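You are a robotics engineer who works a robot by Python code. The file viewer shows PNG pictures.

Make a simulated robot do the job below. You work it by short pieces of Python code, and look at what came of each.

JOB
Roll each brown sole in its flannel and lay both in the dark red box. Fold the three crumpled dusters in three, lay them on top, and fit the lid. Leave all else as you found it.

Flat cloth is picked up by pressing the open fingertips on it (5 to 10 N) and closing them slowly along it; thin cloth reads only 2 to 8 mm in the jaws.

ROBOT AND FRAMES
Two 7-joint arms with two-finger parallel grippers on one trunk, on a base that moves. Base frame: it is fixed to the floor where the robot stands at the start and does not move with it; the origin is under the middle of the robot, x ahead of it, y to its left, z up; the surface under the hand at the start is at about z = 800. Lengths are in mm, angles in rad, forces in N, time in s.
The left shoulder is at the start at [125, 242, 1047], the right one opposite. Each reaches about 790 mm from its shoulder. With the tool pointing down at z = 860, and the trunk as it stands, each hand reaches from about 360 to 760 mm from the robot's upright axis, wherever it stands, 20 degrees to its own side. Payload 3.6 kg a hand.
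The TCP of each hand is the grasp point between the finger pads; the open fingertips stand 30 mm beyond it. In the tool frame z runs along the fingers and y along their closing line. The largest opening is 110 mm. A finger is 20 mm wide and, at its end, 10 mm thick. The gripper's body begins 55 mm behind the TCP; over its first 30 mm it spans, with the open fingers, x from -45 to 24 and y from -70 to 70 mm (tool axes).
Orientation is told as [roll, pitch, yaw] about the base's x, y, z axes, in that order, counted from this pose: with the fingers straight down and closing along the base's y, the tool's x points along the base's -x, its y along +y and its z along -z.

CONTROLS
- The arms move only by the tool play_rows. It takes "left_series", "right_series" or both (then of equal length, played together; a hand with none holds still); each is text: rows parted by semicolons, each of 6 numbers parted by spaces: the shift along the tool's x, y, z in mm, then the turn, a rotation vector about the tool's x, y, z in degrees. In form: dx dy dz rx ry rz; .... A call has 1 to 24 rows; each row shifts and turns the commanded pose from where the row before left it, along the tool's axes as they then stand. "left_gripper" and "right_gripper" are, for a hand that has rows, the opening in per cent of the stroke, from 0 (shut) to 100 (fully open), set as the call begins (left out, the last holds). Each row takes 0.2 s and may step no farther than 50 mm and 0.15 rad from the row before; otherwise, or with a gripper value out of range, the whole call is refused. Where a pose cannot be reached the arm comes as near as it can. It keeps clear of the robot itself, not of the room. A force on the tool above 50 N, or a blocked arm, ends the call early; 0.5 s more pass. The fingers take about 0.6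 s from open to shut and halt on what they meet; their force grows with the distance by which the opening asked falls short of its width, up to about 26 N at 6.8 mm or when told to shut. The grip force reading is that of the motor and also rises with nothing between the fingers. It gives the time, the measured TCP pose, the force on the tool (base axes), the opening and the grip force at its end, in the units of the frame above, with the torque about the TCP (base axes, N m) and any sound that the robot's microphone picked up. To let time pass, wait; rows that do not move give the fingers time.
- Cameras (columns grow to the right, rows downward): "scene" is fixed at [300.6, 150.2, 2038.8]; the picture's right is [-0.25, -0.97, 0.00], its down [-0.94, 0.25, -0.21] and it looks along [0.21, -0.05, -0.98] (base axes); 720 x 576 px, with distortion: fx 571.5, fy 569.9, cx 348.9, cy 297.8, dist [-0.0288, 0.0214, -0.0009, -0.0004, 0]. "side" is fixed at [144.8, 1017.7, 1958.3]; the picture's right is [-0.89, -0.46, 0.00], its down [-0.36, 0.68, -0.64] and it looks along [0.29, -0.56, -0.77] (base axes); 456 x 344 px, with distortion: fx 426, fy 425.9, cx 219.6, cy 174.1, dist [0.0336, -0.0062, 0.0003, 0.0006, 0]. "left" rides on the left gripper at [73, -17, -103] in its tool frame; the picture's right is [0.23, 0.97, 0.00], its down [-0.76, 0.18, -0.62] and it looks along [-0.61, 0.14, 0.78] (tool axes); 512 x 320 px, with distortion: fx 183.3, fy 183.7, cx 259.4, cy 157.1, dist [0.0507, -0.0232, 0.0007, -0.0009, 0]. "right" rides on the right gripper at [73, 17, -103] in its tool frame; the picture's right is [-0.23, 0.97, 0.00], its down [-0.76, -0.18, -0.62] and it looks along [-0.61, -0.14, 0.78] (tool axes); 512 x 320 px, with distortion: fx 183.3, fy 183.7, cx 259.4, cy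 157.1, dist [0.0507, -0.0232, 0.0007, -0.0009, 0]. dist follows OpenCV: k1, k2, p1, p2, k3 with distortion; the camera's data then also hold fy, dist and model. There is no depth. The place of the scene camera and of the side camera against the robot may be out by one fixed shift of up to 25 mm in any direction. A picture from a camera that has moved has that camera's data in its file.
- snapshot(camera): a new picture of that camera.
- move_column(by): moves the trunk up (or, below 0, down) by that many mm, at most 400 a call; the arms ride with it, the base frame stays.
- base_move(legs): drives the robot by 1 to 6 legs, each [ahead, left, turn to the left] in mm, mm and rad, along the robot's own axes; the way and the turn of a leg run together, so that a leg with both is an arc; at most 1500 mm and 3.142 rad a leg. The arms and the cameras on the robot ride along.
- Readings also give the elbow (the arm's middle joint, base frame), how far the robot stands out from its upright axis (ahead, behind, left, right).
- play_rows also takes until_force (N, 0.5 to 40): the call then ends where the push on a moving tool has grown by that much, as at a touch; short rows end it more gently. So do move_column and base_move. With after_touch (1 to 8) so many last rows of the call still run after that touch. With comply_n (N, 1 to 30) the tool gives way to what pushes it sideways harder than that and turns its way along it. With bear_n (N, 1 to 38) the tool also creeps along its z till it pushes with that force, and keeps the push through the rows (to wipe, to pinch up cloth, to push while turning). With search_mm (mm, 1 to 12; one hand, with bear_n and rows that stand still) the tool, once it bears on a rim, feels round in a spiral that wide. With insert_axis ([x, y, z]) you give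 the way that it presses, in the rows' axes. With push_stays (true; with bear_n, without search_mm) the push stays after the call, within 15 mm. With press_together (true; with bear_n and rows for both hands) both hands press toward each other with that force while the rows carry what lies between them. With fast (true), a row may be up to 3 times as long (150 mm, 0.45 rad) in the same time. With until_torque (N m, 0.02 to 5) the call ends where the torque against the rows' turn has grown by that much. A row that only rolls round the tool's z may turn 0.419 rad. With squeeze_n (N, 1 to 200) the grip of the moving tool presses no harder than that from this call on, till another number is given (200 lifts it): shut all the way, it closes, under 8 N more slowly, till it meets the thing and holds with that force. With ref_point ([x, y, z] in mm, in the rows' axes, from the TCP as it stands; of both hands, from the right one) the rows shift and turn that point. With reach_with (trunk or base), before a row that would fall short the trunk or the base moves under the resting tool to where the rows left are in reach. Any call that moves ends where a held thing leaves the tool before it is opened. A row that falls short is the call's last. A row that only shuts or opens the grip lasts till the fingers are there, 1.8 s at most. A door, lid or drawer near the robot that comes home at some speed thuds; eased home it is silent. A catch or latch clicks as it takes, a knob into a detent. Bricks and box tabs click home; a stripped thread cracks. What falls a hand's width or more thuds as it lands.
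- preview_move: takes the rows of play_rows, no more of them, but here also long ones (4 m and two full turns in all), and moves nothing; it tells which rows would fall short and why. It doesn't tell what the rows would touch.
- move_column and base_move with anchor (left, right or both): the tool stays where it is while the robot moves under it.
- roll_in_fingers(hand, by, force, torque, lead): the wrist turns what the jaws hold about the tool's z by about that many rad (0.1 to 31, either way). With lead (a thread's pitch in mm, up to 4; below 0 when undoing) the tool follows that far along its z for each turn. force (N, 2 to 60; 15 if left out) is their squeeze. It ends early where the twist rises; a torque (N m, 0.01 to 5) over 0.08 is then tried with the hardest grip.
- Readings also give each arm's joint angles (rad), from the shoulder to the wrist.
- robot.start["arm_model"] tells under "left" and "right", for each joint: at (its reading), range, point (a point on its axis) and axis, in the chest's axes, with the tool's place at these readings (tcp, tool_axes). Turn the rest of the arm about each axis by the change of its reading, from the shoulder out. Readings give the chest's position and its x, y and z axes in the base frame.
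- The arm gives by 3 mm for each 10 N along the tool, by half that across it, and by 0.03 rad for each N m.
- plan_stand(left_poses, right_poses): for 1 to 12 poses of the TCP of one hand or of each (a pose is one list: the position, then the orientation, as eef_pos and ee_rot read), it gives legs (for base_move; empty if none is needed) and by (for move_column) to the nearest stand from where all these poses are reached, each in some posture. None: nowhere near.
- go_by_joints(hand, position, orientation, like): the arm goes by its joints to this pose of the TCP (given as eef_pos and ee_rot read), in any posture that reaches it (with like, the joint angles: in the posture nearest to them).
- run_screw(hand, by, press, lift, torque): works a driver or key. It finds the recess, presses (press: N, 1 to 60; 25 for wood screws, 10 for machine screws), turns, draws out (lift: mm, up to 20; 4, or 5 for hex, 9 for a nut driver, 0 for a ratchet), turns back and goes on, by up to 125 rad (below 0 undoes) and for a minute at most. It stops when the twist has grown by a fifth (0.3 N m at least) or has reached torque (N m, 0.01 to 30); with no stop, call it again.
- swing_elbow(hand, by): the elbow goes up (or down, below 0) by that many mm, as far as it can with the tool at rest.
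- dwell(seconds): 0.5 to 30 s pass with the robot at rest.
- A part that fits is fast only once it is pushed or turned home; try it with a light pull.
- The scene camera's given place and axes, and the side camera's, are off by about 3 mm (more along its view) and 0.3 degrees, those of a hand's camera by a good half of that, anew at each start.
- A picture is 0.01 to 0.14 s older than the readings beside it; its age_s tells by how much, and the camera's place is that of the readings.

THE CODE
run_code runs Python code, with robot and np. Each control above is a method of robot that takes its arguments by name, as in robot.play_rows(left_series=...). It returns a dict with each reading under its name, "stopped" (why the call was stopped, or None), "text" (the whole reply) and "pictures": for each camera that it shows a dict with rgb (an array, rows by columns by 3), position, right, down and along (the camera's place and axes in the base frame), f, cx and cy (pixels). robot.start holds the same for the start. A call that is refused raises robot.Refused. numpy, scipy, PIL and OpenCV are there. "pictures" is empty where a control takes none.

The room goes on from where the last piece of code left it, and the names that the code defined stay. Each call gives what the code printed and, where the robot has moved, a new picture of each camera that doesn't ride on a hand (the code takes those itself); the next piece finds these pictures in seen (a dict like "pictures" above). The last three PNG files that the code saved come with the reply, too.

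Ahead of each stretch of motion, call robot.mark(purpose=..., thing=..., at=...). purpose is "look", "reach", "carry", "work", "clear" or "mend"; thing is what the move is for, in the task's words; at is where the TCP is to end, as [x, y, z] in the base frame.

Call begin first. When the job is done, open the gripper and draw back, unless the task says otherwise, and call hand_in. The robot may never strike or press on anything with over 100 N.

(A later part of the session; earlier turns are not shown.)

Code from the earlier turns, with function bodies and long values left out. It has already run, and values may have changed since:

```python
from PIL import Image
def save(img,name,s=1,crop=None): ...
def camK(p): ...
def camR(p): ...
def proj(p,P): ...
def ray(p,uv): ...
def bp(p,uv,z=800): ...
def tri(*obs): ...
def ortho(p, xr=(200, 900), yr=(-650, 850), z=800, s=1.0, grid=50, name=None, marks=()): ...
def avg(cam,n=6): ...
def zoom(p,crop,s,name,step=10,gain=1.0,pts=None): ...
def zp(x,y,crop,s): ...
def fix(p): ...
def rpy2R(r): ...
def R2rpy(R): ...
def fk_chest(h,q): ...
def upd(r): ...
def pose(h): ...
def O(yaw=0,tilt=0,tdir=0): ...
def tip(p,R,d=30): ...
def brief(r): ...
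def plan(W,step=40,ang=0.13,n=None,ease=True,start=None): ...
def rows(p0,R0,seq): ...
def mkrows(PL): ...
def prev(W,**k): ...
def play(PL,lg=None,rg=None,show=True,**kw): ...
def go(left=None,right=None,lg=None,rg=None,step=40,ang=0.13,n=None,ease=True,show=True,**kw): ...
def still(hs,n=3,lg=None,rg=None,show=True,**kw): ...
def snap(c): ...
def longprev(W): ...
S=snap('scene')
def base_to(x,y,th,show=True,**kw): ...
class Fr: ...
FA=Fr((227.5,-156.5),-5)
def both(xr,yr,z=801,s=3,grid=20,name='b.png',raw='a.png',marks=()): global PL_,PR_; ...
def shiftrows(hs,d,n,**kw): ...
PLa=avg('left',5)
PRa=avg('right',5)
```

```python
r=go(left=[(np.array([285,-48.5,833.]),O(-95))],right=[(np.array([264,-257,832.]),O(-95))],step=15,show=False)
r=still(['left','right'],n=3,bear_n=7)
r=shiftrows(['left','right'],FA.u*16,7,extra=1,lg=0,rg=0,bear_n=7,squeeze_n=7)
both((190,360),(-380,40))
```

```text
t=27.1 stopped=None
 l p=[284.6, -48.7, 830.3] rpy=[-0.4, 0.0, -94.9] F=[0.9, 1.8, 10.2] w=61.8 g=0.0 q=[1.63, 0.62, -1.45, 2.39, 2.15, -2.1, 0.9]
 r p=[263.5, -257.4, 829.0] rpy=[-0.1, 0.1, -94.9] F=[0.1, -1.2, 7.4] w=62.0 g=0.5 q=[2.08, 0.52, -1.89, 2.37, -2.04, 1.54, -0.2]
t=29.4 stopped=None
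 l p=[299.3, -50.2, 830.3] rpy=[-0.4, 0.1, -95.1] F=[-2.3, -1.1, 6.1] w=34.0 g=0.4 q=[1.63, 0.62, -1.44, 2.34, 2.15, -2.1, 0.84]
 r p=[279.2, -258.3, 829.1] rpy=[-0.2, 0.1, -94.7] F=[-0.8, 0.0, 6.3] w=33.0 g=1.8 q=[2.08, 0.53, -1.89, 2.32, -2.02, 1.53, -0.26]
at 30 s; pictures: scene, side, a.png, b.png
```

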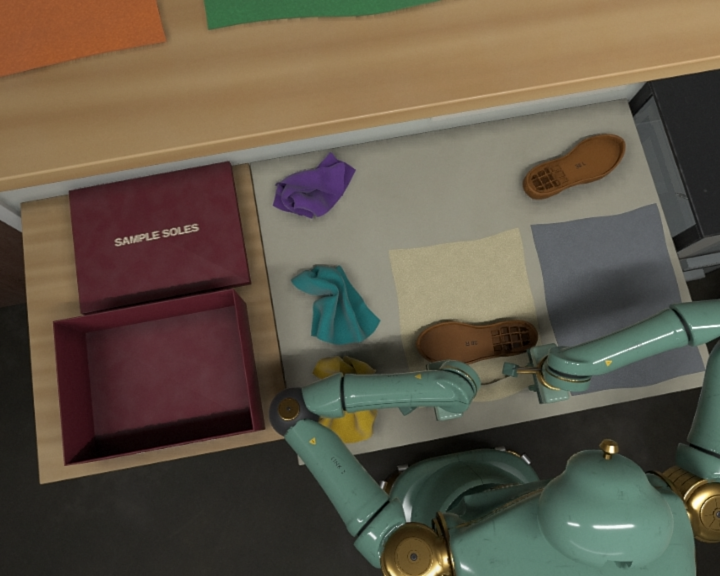

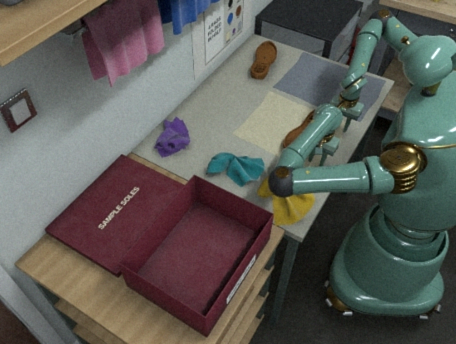

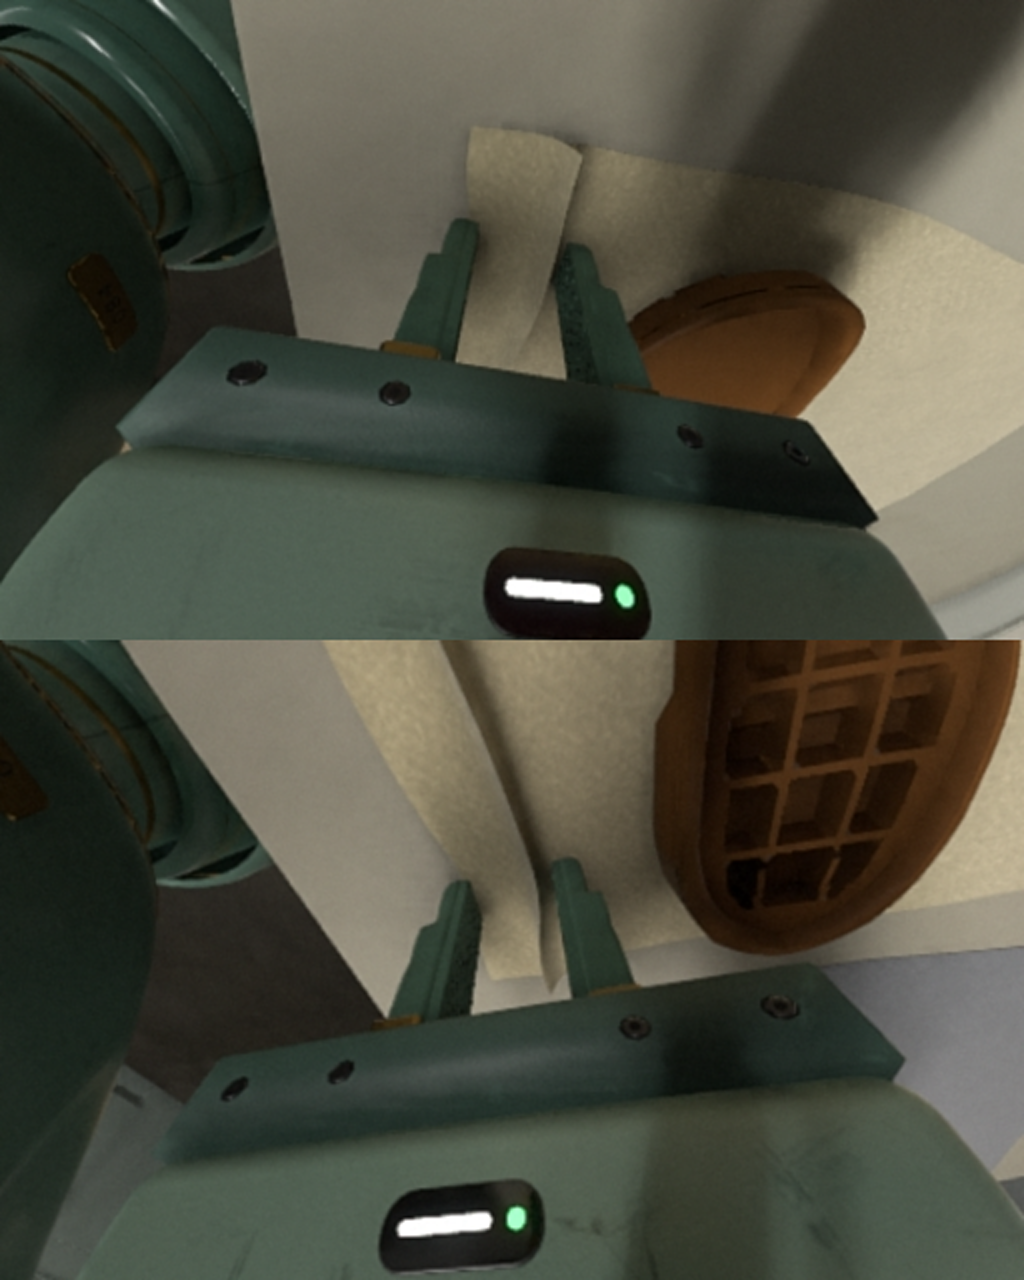

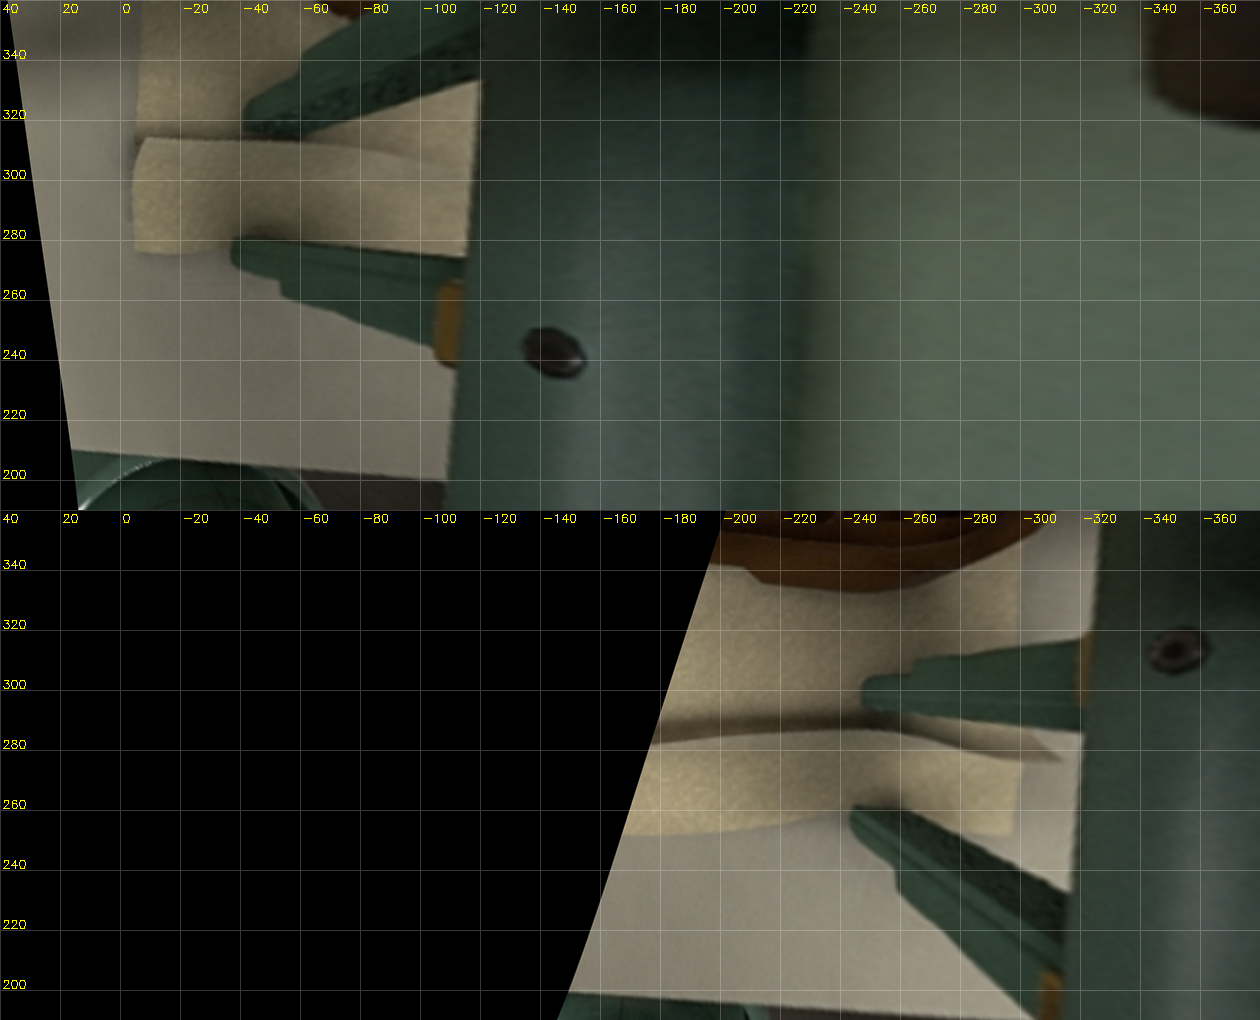

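```python
r=shiftrows(['left','right'],FA.u*8,3,extra=1,lg=0,rg=0,bear_n=6,squeeze_n=26)
both((190,360),(-380,40))
```

```text
t=32.6 stopped=None
 l p=[307.3, -51.1, 831.8] rpy=[-0.2, 0.0, -95.0] F=[-2.5, -0.3, 6.6] w=6.5 g=12.2 q=[1.63, 0.62, -1.43, 2.31, 2.15, -2.1, 0.82]
 r p=[286.5, -258.8, 829.0] rpy=[-0.2, -0.1, -94.9] F=[-1.5, 1.4, 5.7] w=2.0 g=3.3 q=[2.08, 0.52, -1.9, 2.29, -2.01, 1.53, -0.28]
at 33 s; pictures: scene, side, a.png, b.png
```

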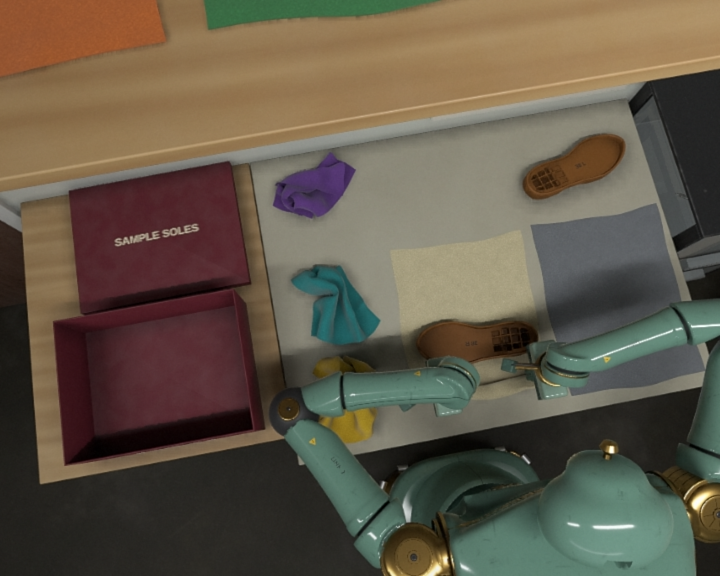

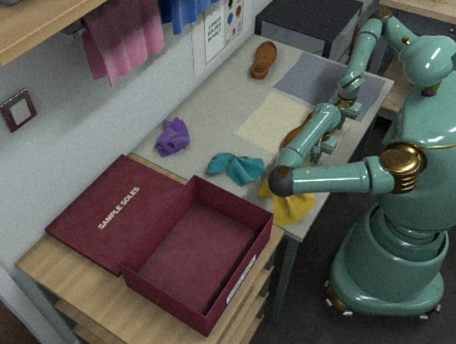

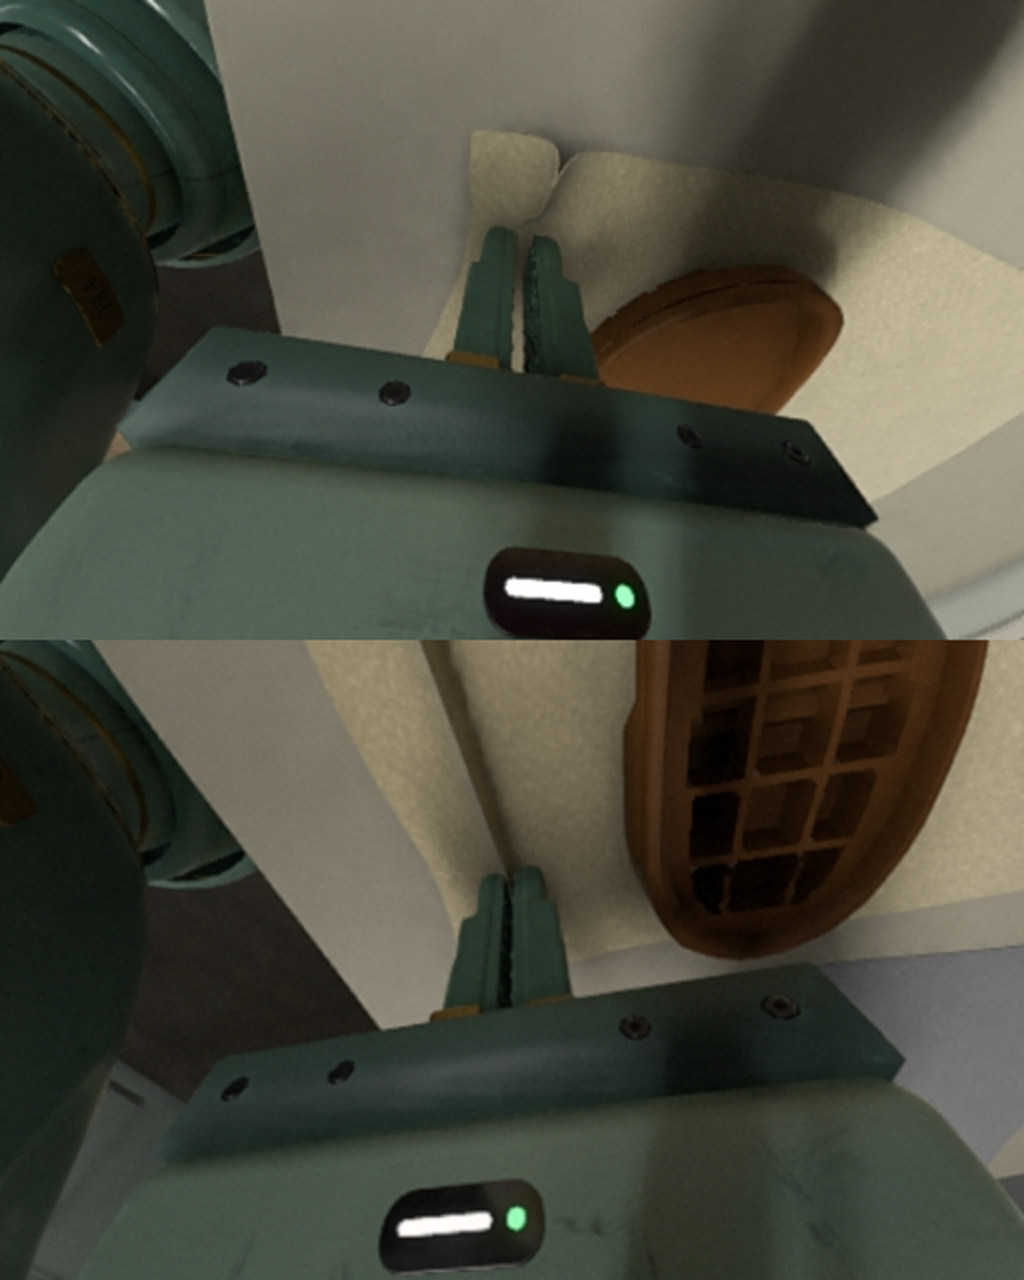

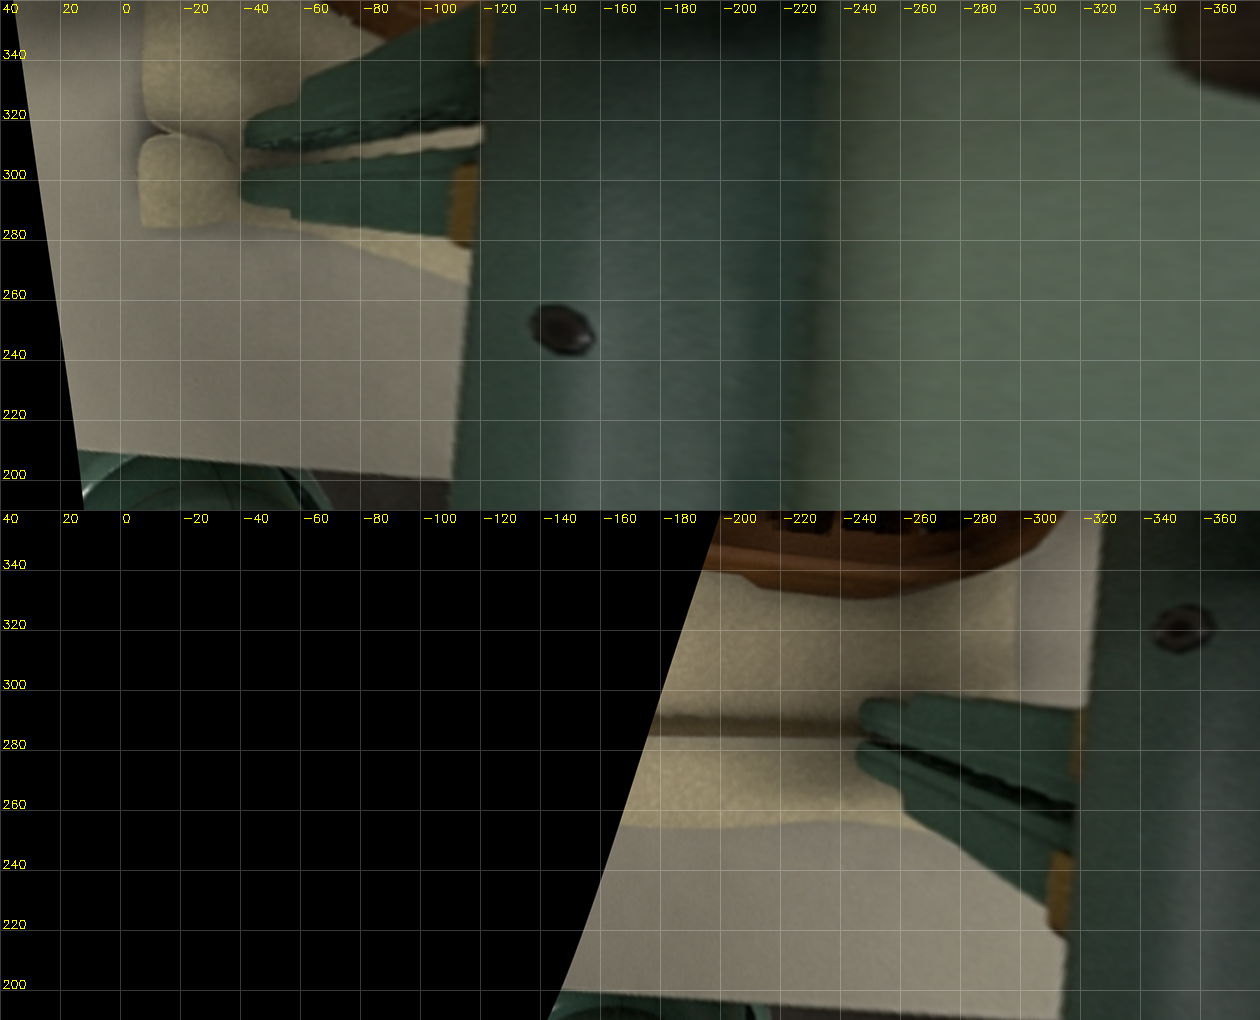

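```python
robot.mark(purpose='work',thing='roll the beige flannel over the sole',at=FA(140,-95,870).tolist())
def T(F,u,v,z,yaw=-90,tilt=0,tdir=0): return tip(F(u,v,z),O(F.deg+yaw,tilt,F.deg+tdir))
r=go(left=[T(FA,76,111,822,tilt=5,tdir=180),T(FA,100,108,845,tilt=18,tdir=180)],right=[T(FA,73,-97,822,tilt=5,tdir=180),T(FA,95,-97,843,tilt=18,tdir=180)],step=18,ang=0.1,squeeze_n=200)
def look(crop=None,s=5,dcrop=None,ds=7,gain=1.4):
    global S,D,PL_,PR_
    PL_=snap('left'); PR_=snap('right'); S=snap('scene'); D=snap('side')
    g=lambda im:(255*np.clip(im/255*gain,0,1)**0.85).astype(np.uint8)
    save(np.vstack([g(PL_['rgb'][:230,60:460]),g(PR_['rgb'][:230,60:460])]),'a.png',2.5)
    if crop: zoom(S,crop,s,'b.png',gain=gain)
    if dcrop: zoom(D,dcrop,ds,'c.png',gain=gain)
look((380,280,600,430),6)
```

```text
t=34.3 stopped=None
 l p=[347.3, -57.9, 872.4] rpy=[-17.9, 0.0, -94.8] F=[0.1, 0.1, 0.0] w=1.8 g=25.3 q=[1.76, 0.56, -1.43, 1.95, 2.58, -2.15, 0.6]
 r p=[323.9, -262.7, 869.1] rpy=[-17.9, 0.0, -94.9] F=[0.3, -0.1, -0.9] w=2.0 g=2.8 q=[2.1, 0.52, -1.84, 1.96, -1.64, 1.7, -0.75]
at 35 s; pictures: scene, side, a.png, b.png
```

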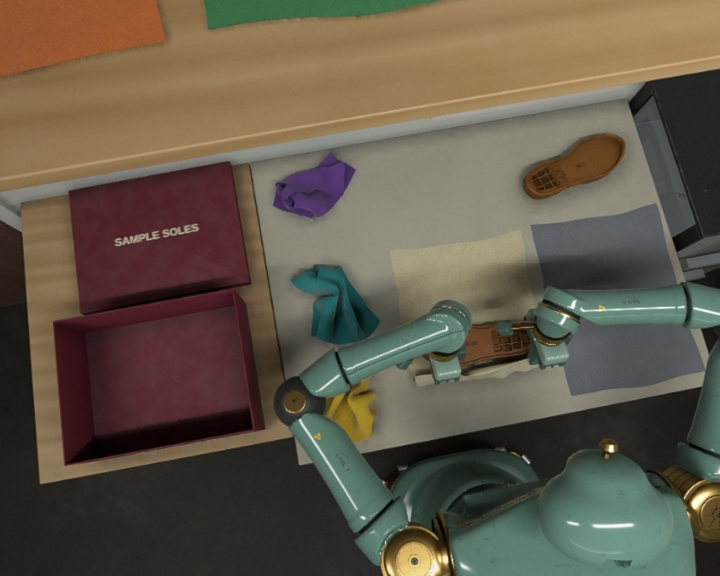

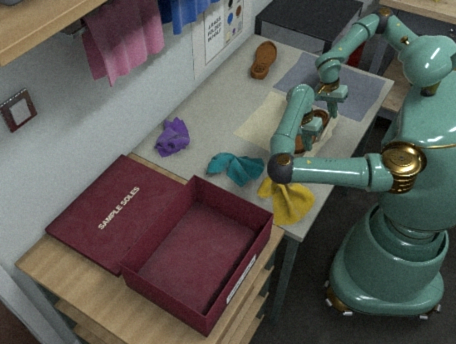

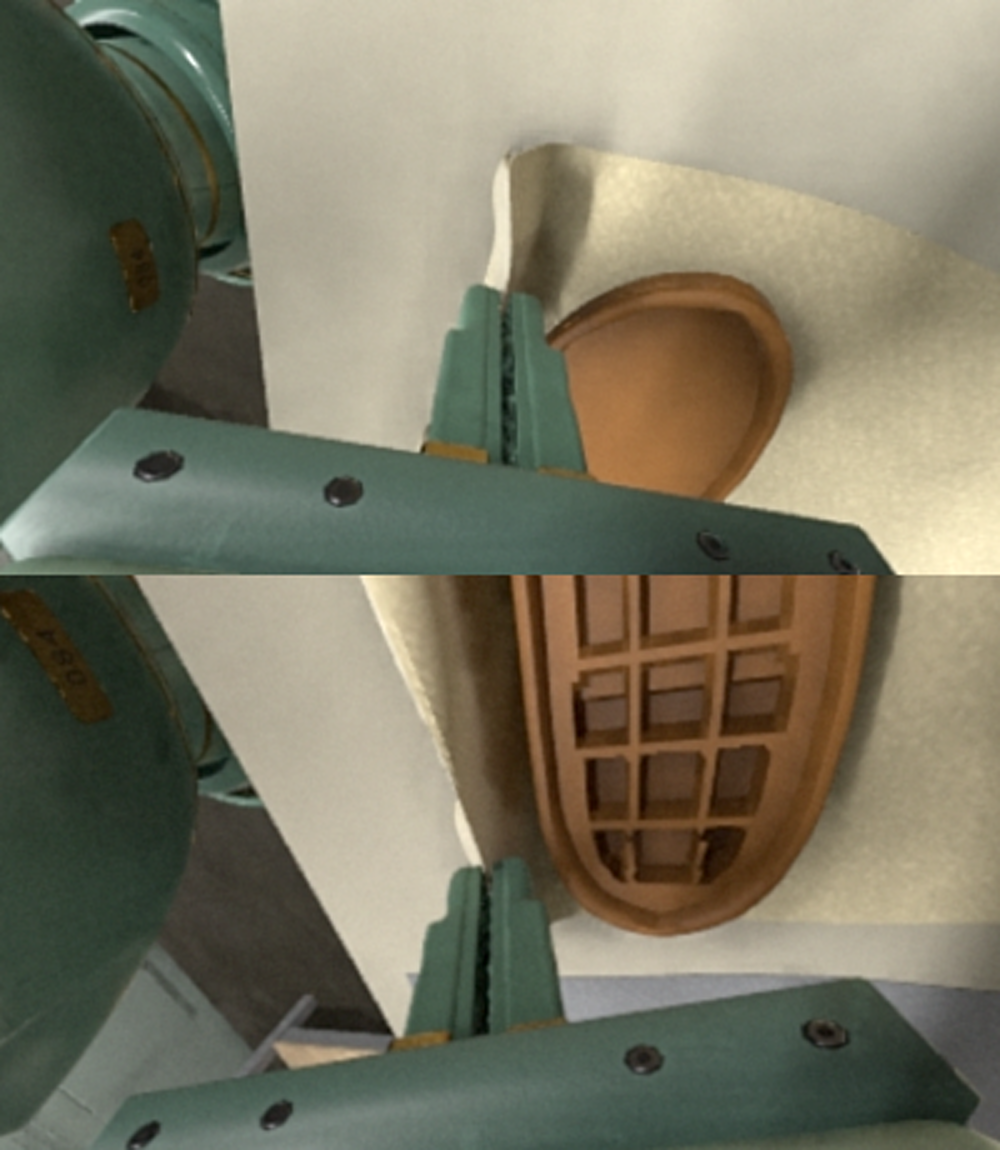

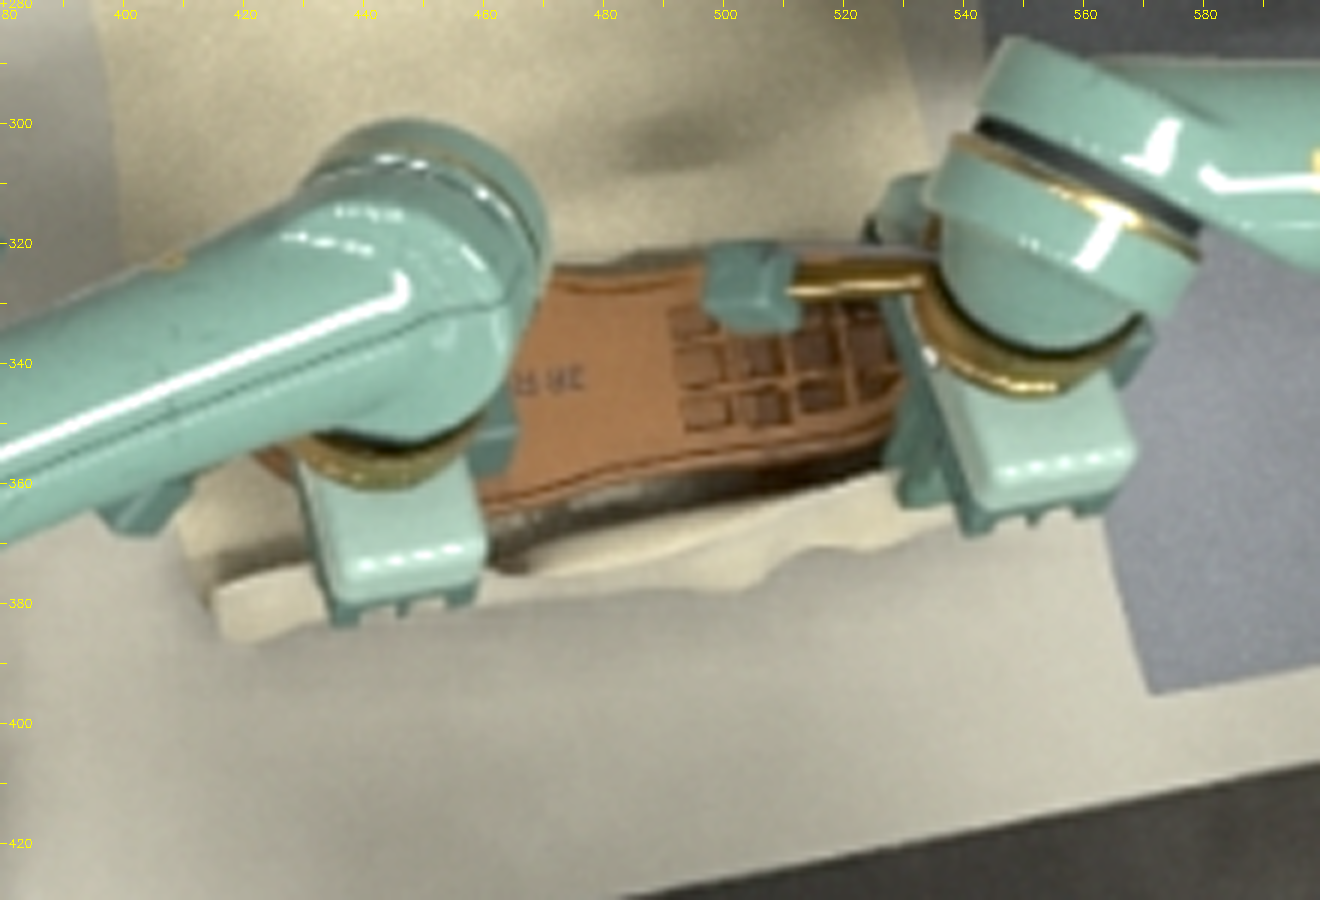

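```python
W=dict(left=[T(FA,122,106,849,tilt=30,tdir=180),T(FA,146,103,842,tilt=42,tdir=180)],right=[T(FA,115,-97,851,tilt=30,tdir=180),T(FA,136,-97,849,tilt=42,tdir=180)])
prev(W,step=18,ang=0.1)
r=go(**W,step=18,ang=0.1,lg=0,rg=0,squeeze_n=200)
look((380,250,600,420),6,(230,70,380,190))
```

```text
6 rows: left hand would fall short: row 4, 5, 6 (row 4: joint 5 at its end (1 is at the shoulder); short by 5.0 mm and 0.035 rad; another posture of the arm reaches the last pose; with reach_with the robot looks for a place from which the rows are in reach)
t=36.0 stopped=None
 l p=[379.3, -65.0, 872.2] rpy=[-32.2, 0.1, -95.3] F=[0.4, -0.1, -0.2] w=1.8 g=25.8 q=[1.9, 0.46, -1.66, 1.61, 2.86, -2.14, 0.34]
 r p=[359.2, -264.8, 876.6] rpy=[-34.8, 0.0, -94.9] F=[-0.3, -0.3, -2.2] w=2.0 g=3.0 q=[2.07, 0.4, -1.9, 1.58, -1.48, 1.97, -1.15]
at 36 s; pictures: scene, side, a.png, b.png, c.png
```

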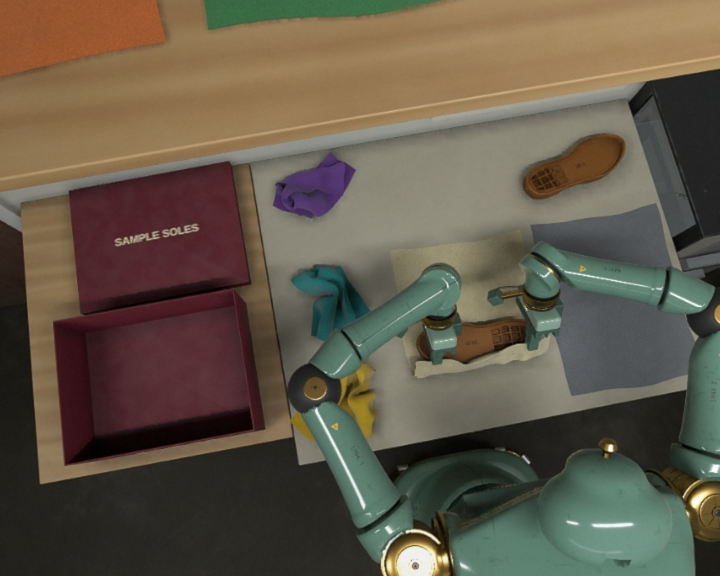

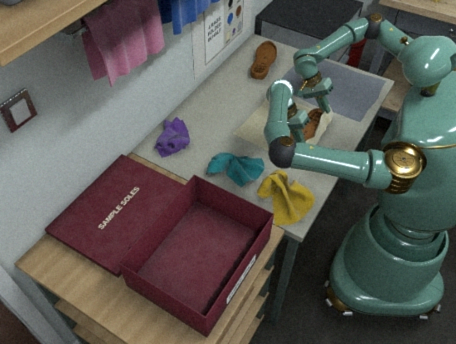

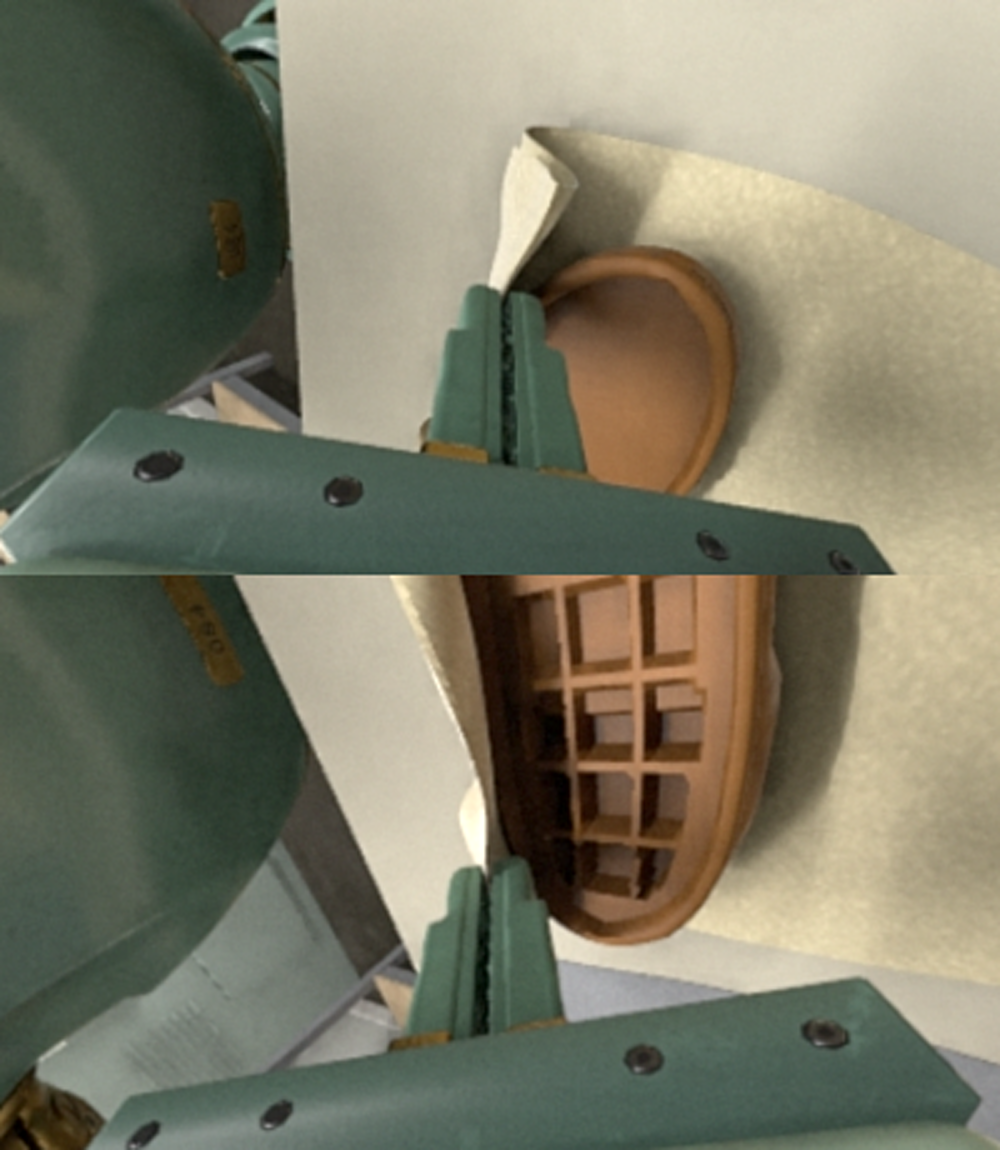

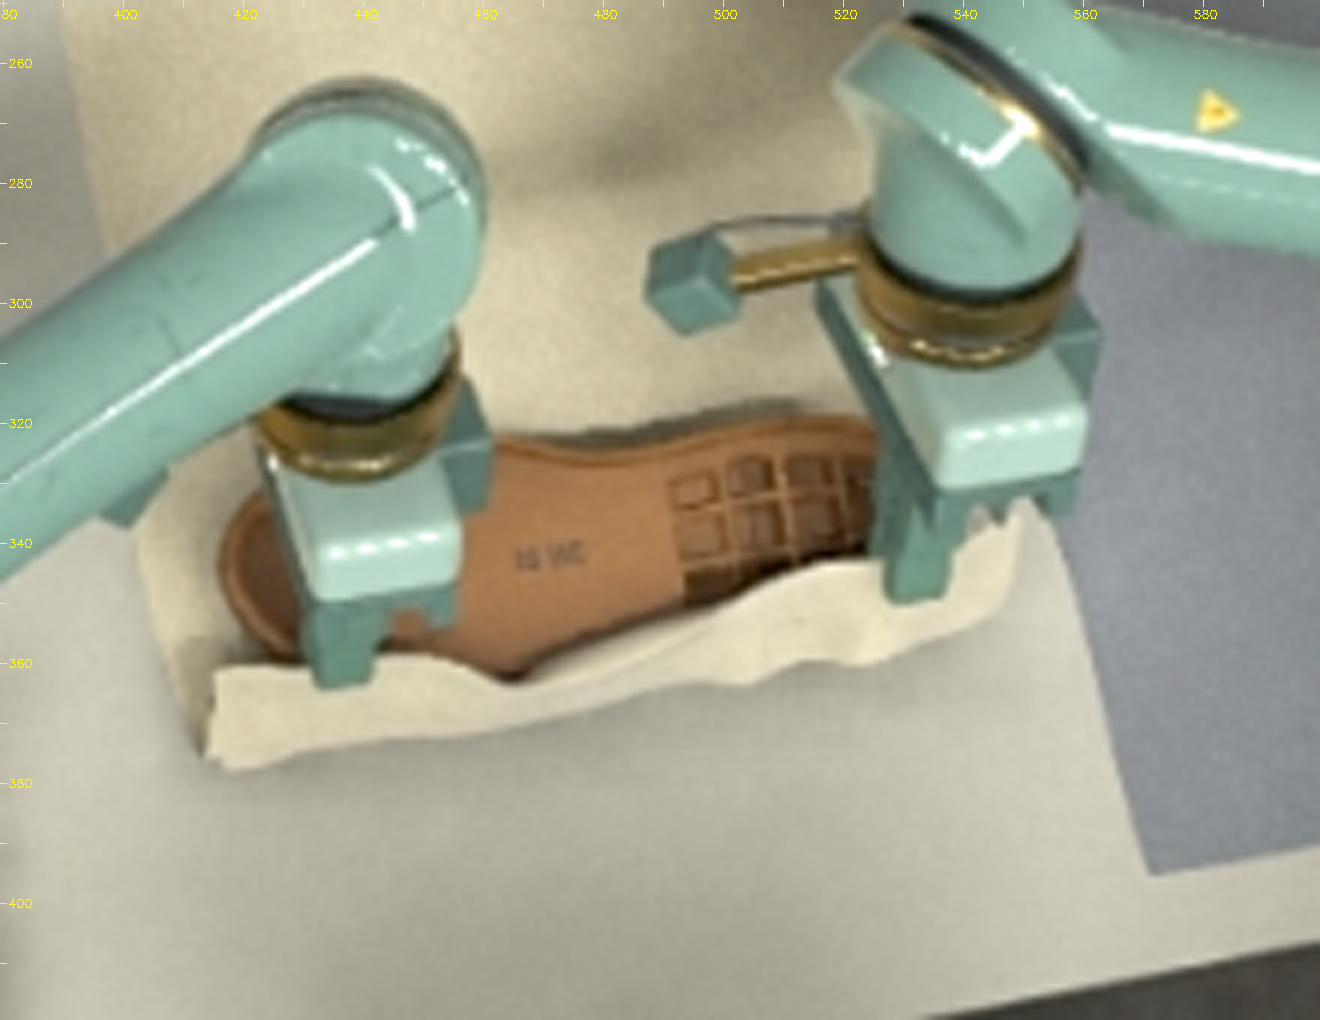

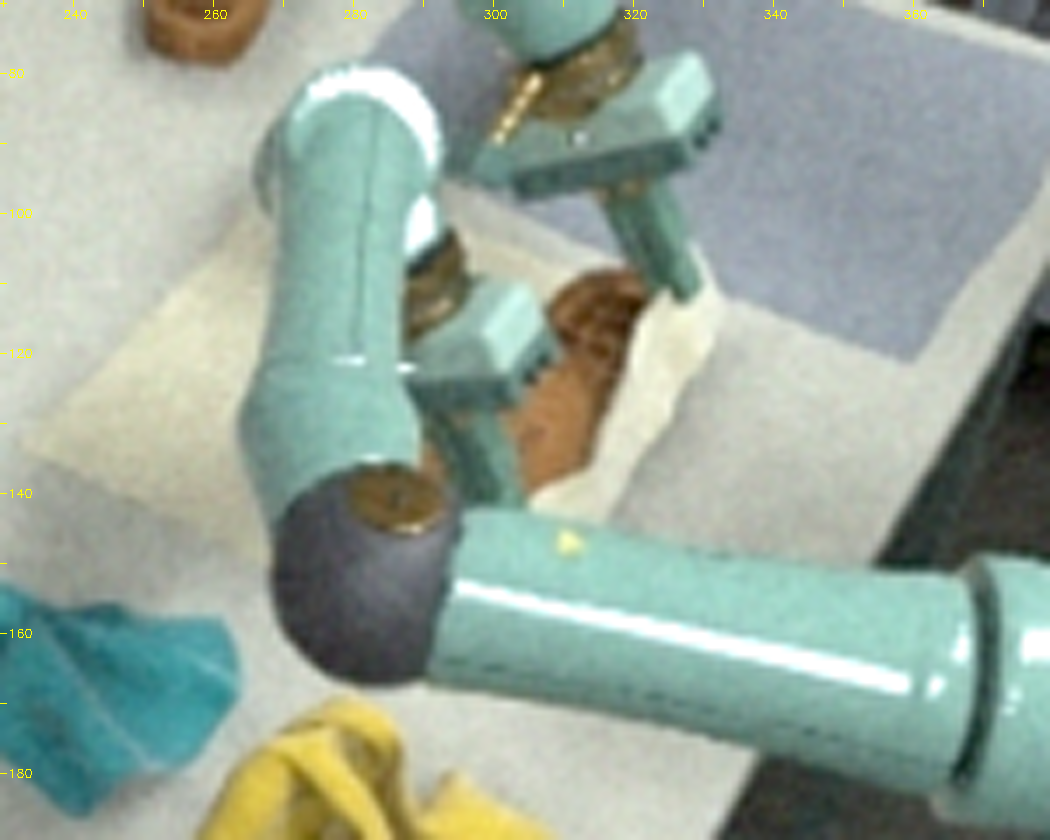

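```python
W=dict(left=[T(FA,148,100,836,tilt=27,tdir=180)],right=[T(FA,137,-97,842,tilt=30,tdir=180)])
r=prev(W,step=12,ang=0.1)
if 'every row' in r['text']:
    r=go(**W,step=12,ang=0.1)
    look((380,250,600,420),6); Image.open('b.png').save('c.png')
    r=go(left=[T(FA,172,100,836,tilt=22,tdir=180),T(FA,200,100,862,tilt=10,tdir=180)],right=[T(FA,162,-97,843,tilt=24,tdir=180),T(FA,195,-97,866,tilt=10,tdir=180)],lg=14,rg=14,step=14,ang=0.1)
    look((380,250,600,420),6)
```

```text
3 rows: every row is in reach
t=37.0 stopped=None
 l p=[397.0, -70.2, 862.6] rpy=[-27.5, -0.2, -94.9] F=[-0.9, 0.4, 1.8] w=2.0 g=25.9 q=[1.88, 0.44, -1.63, 1.58, 2.74, -2.12, 0.31]
 r p=[370.5, -266.6, 867.3] rpy=[-30.1, -0.2, -94.9] F=[-0.8, -0.5, -0.5] w=2.0 g=4.0 q=[2.07, 0.4, -1.9, 1.59, -1.53, 1.91, -1.12]
t=38.6 stopped=None
 l p=[441.6, -74.6, 891.3] rpy=[-10.0, 0.0, -95.0] F=[0.0, 0.1, 0.0] w=14.0 g=0.0 q=[1.93, 0.46, -1.56, 1.63, 2.49, -2.07, 0.31]
 r p=[418.6, -271.6, 895.6] rpy=[-9.9, 0.4, -95.2] F=[0.4, 0.1, 0.0] w=14.0 g=0.1 q=[2.17, 0.44, -1.87, 1.66, -1.69, 1.75, -0.98]
at 39 s; pictures: scene, side, c.png, a.png, b.png
```

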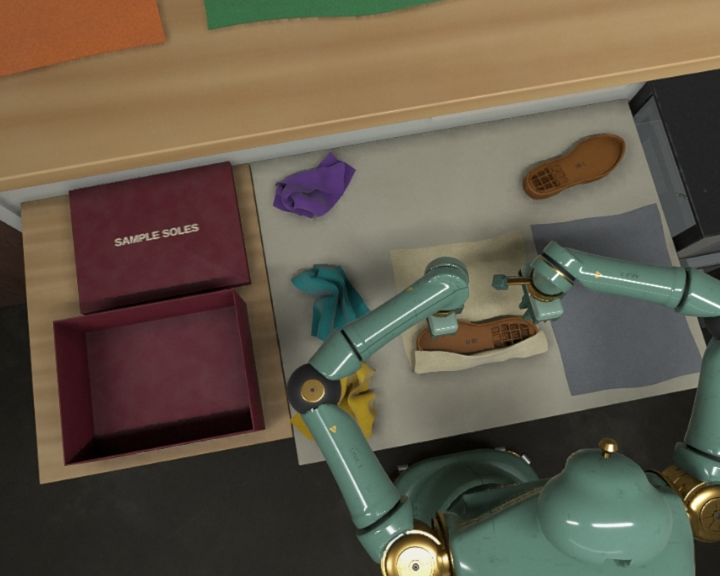

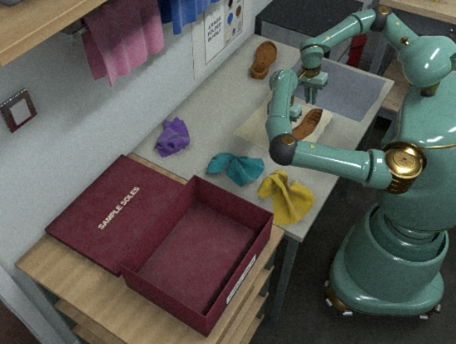

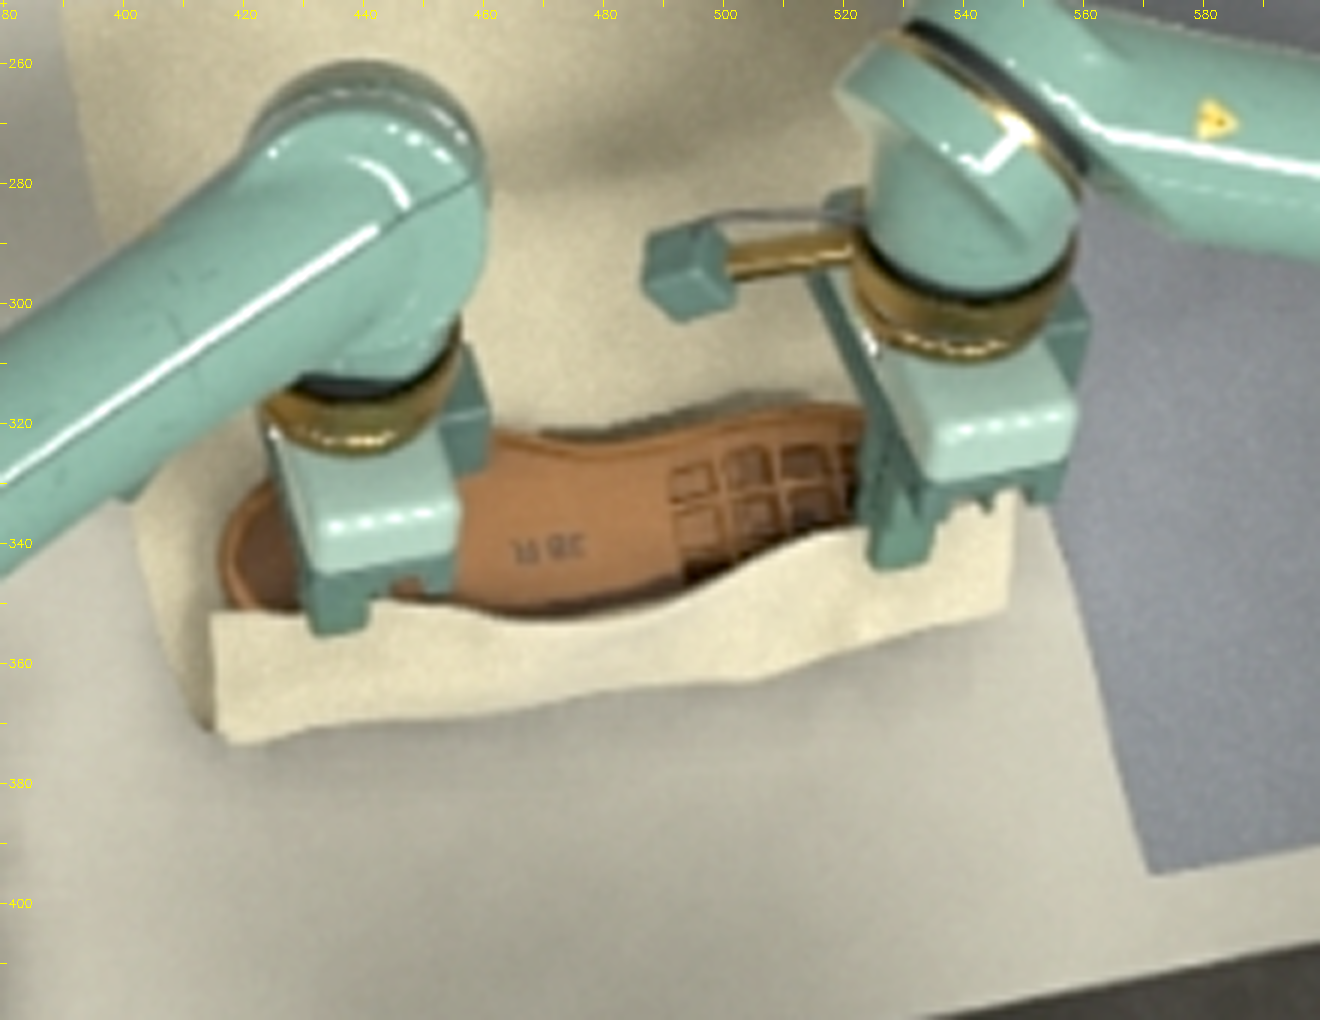

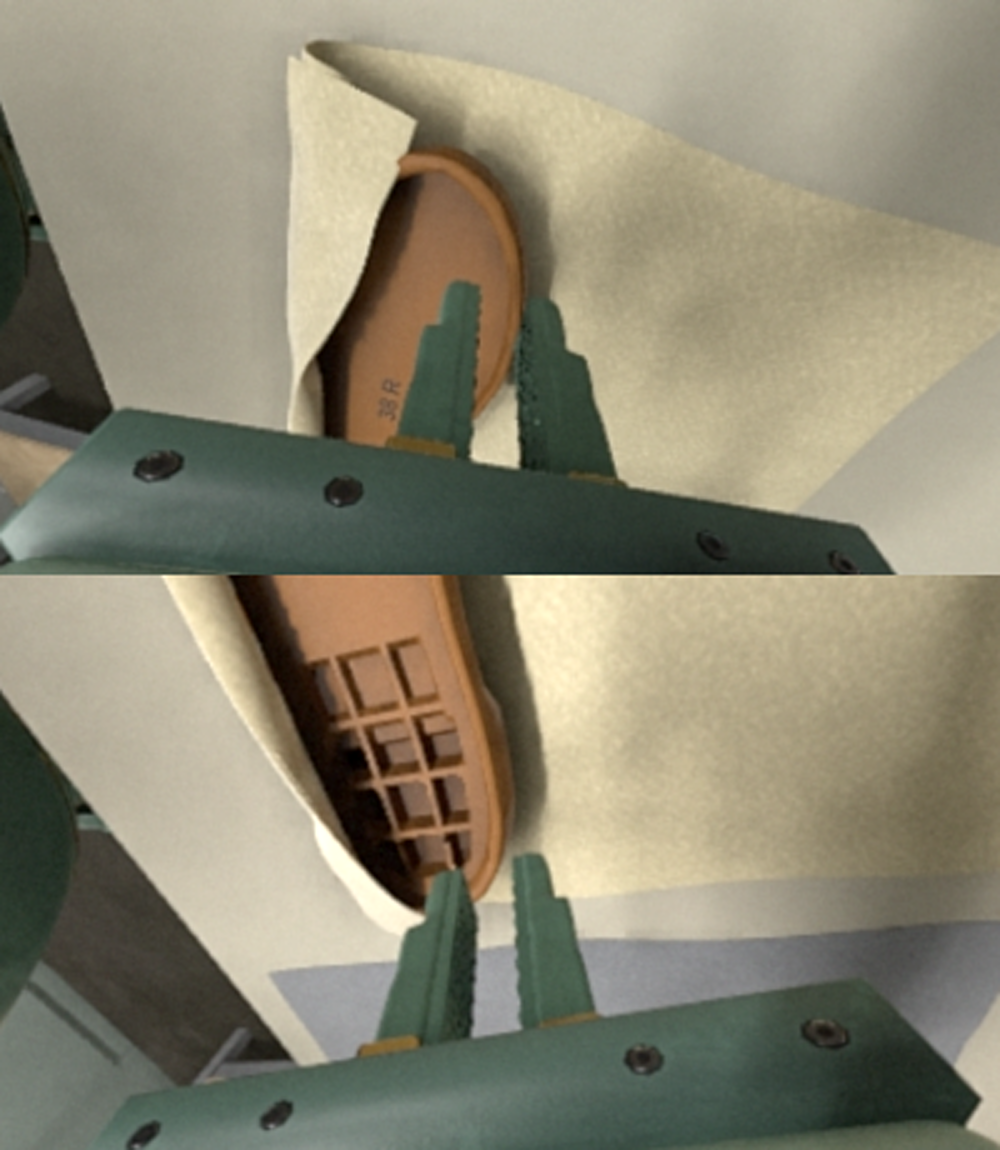

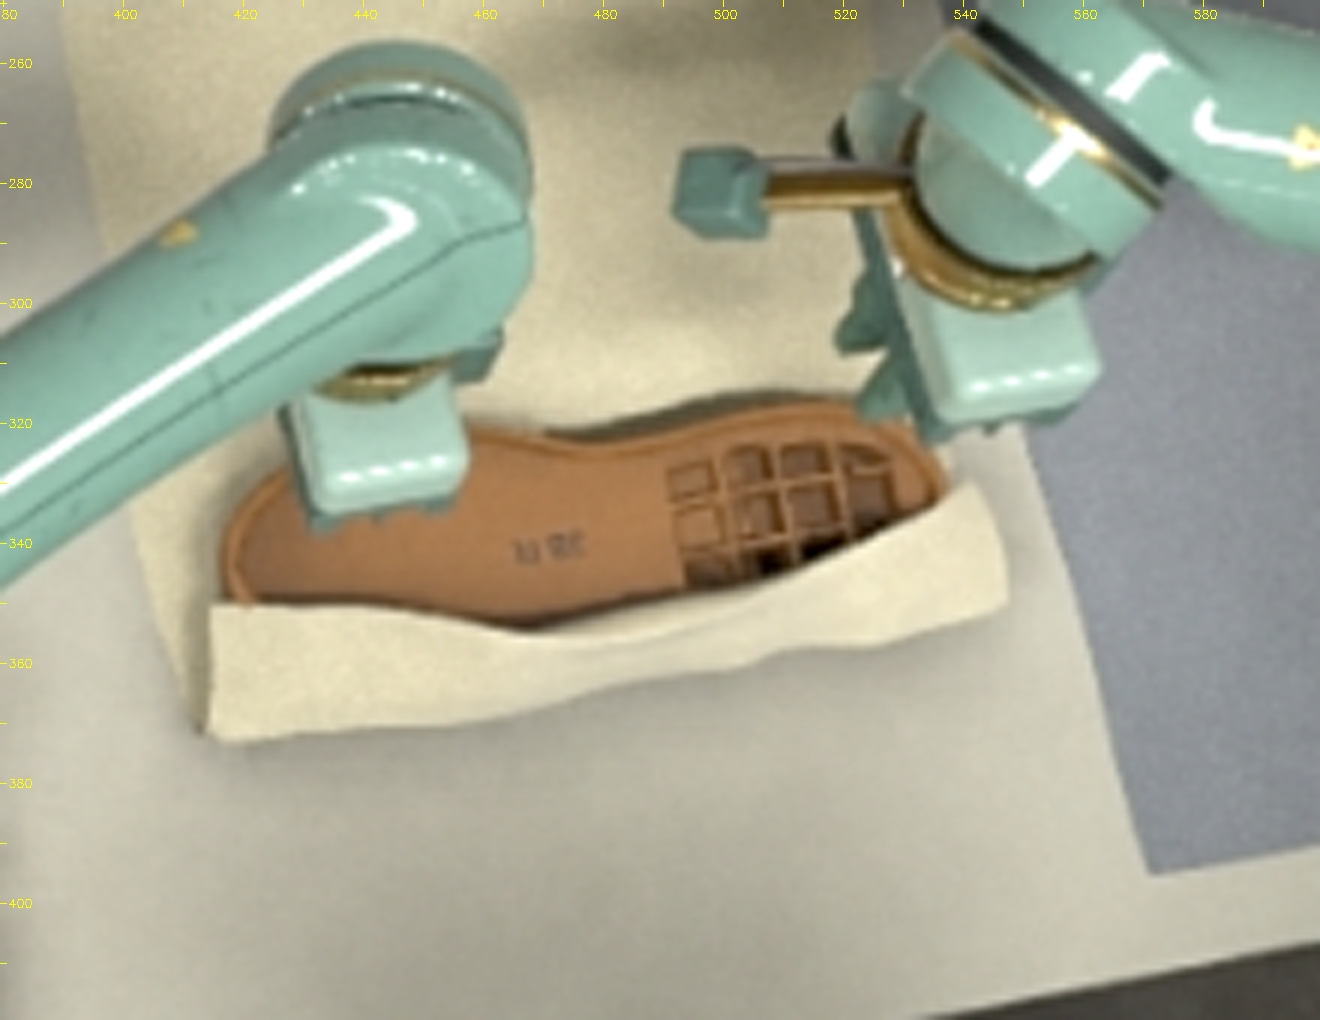

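```python
S=fix(avg('scene',6)); D=fix(avg('side',6)); PLa=avg('left',4); PRa=avg('right',4)
zoom(PLa,(150,0,290,190),6,'a.png',gain=1.3)
zoom(S,(395,310,565,390),8,'b.png',gain=1.2)
zoom(D,(270,90,350,160),12,'c.png',gain=1.2);
```

```text
at 39 s; pictures: a.png, b.png, c.png
```

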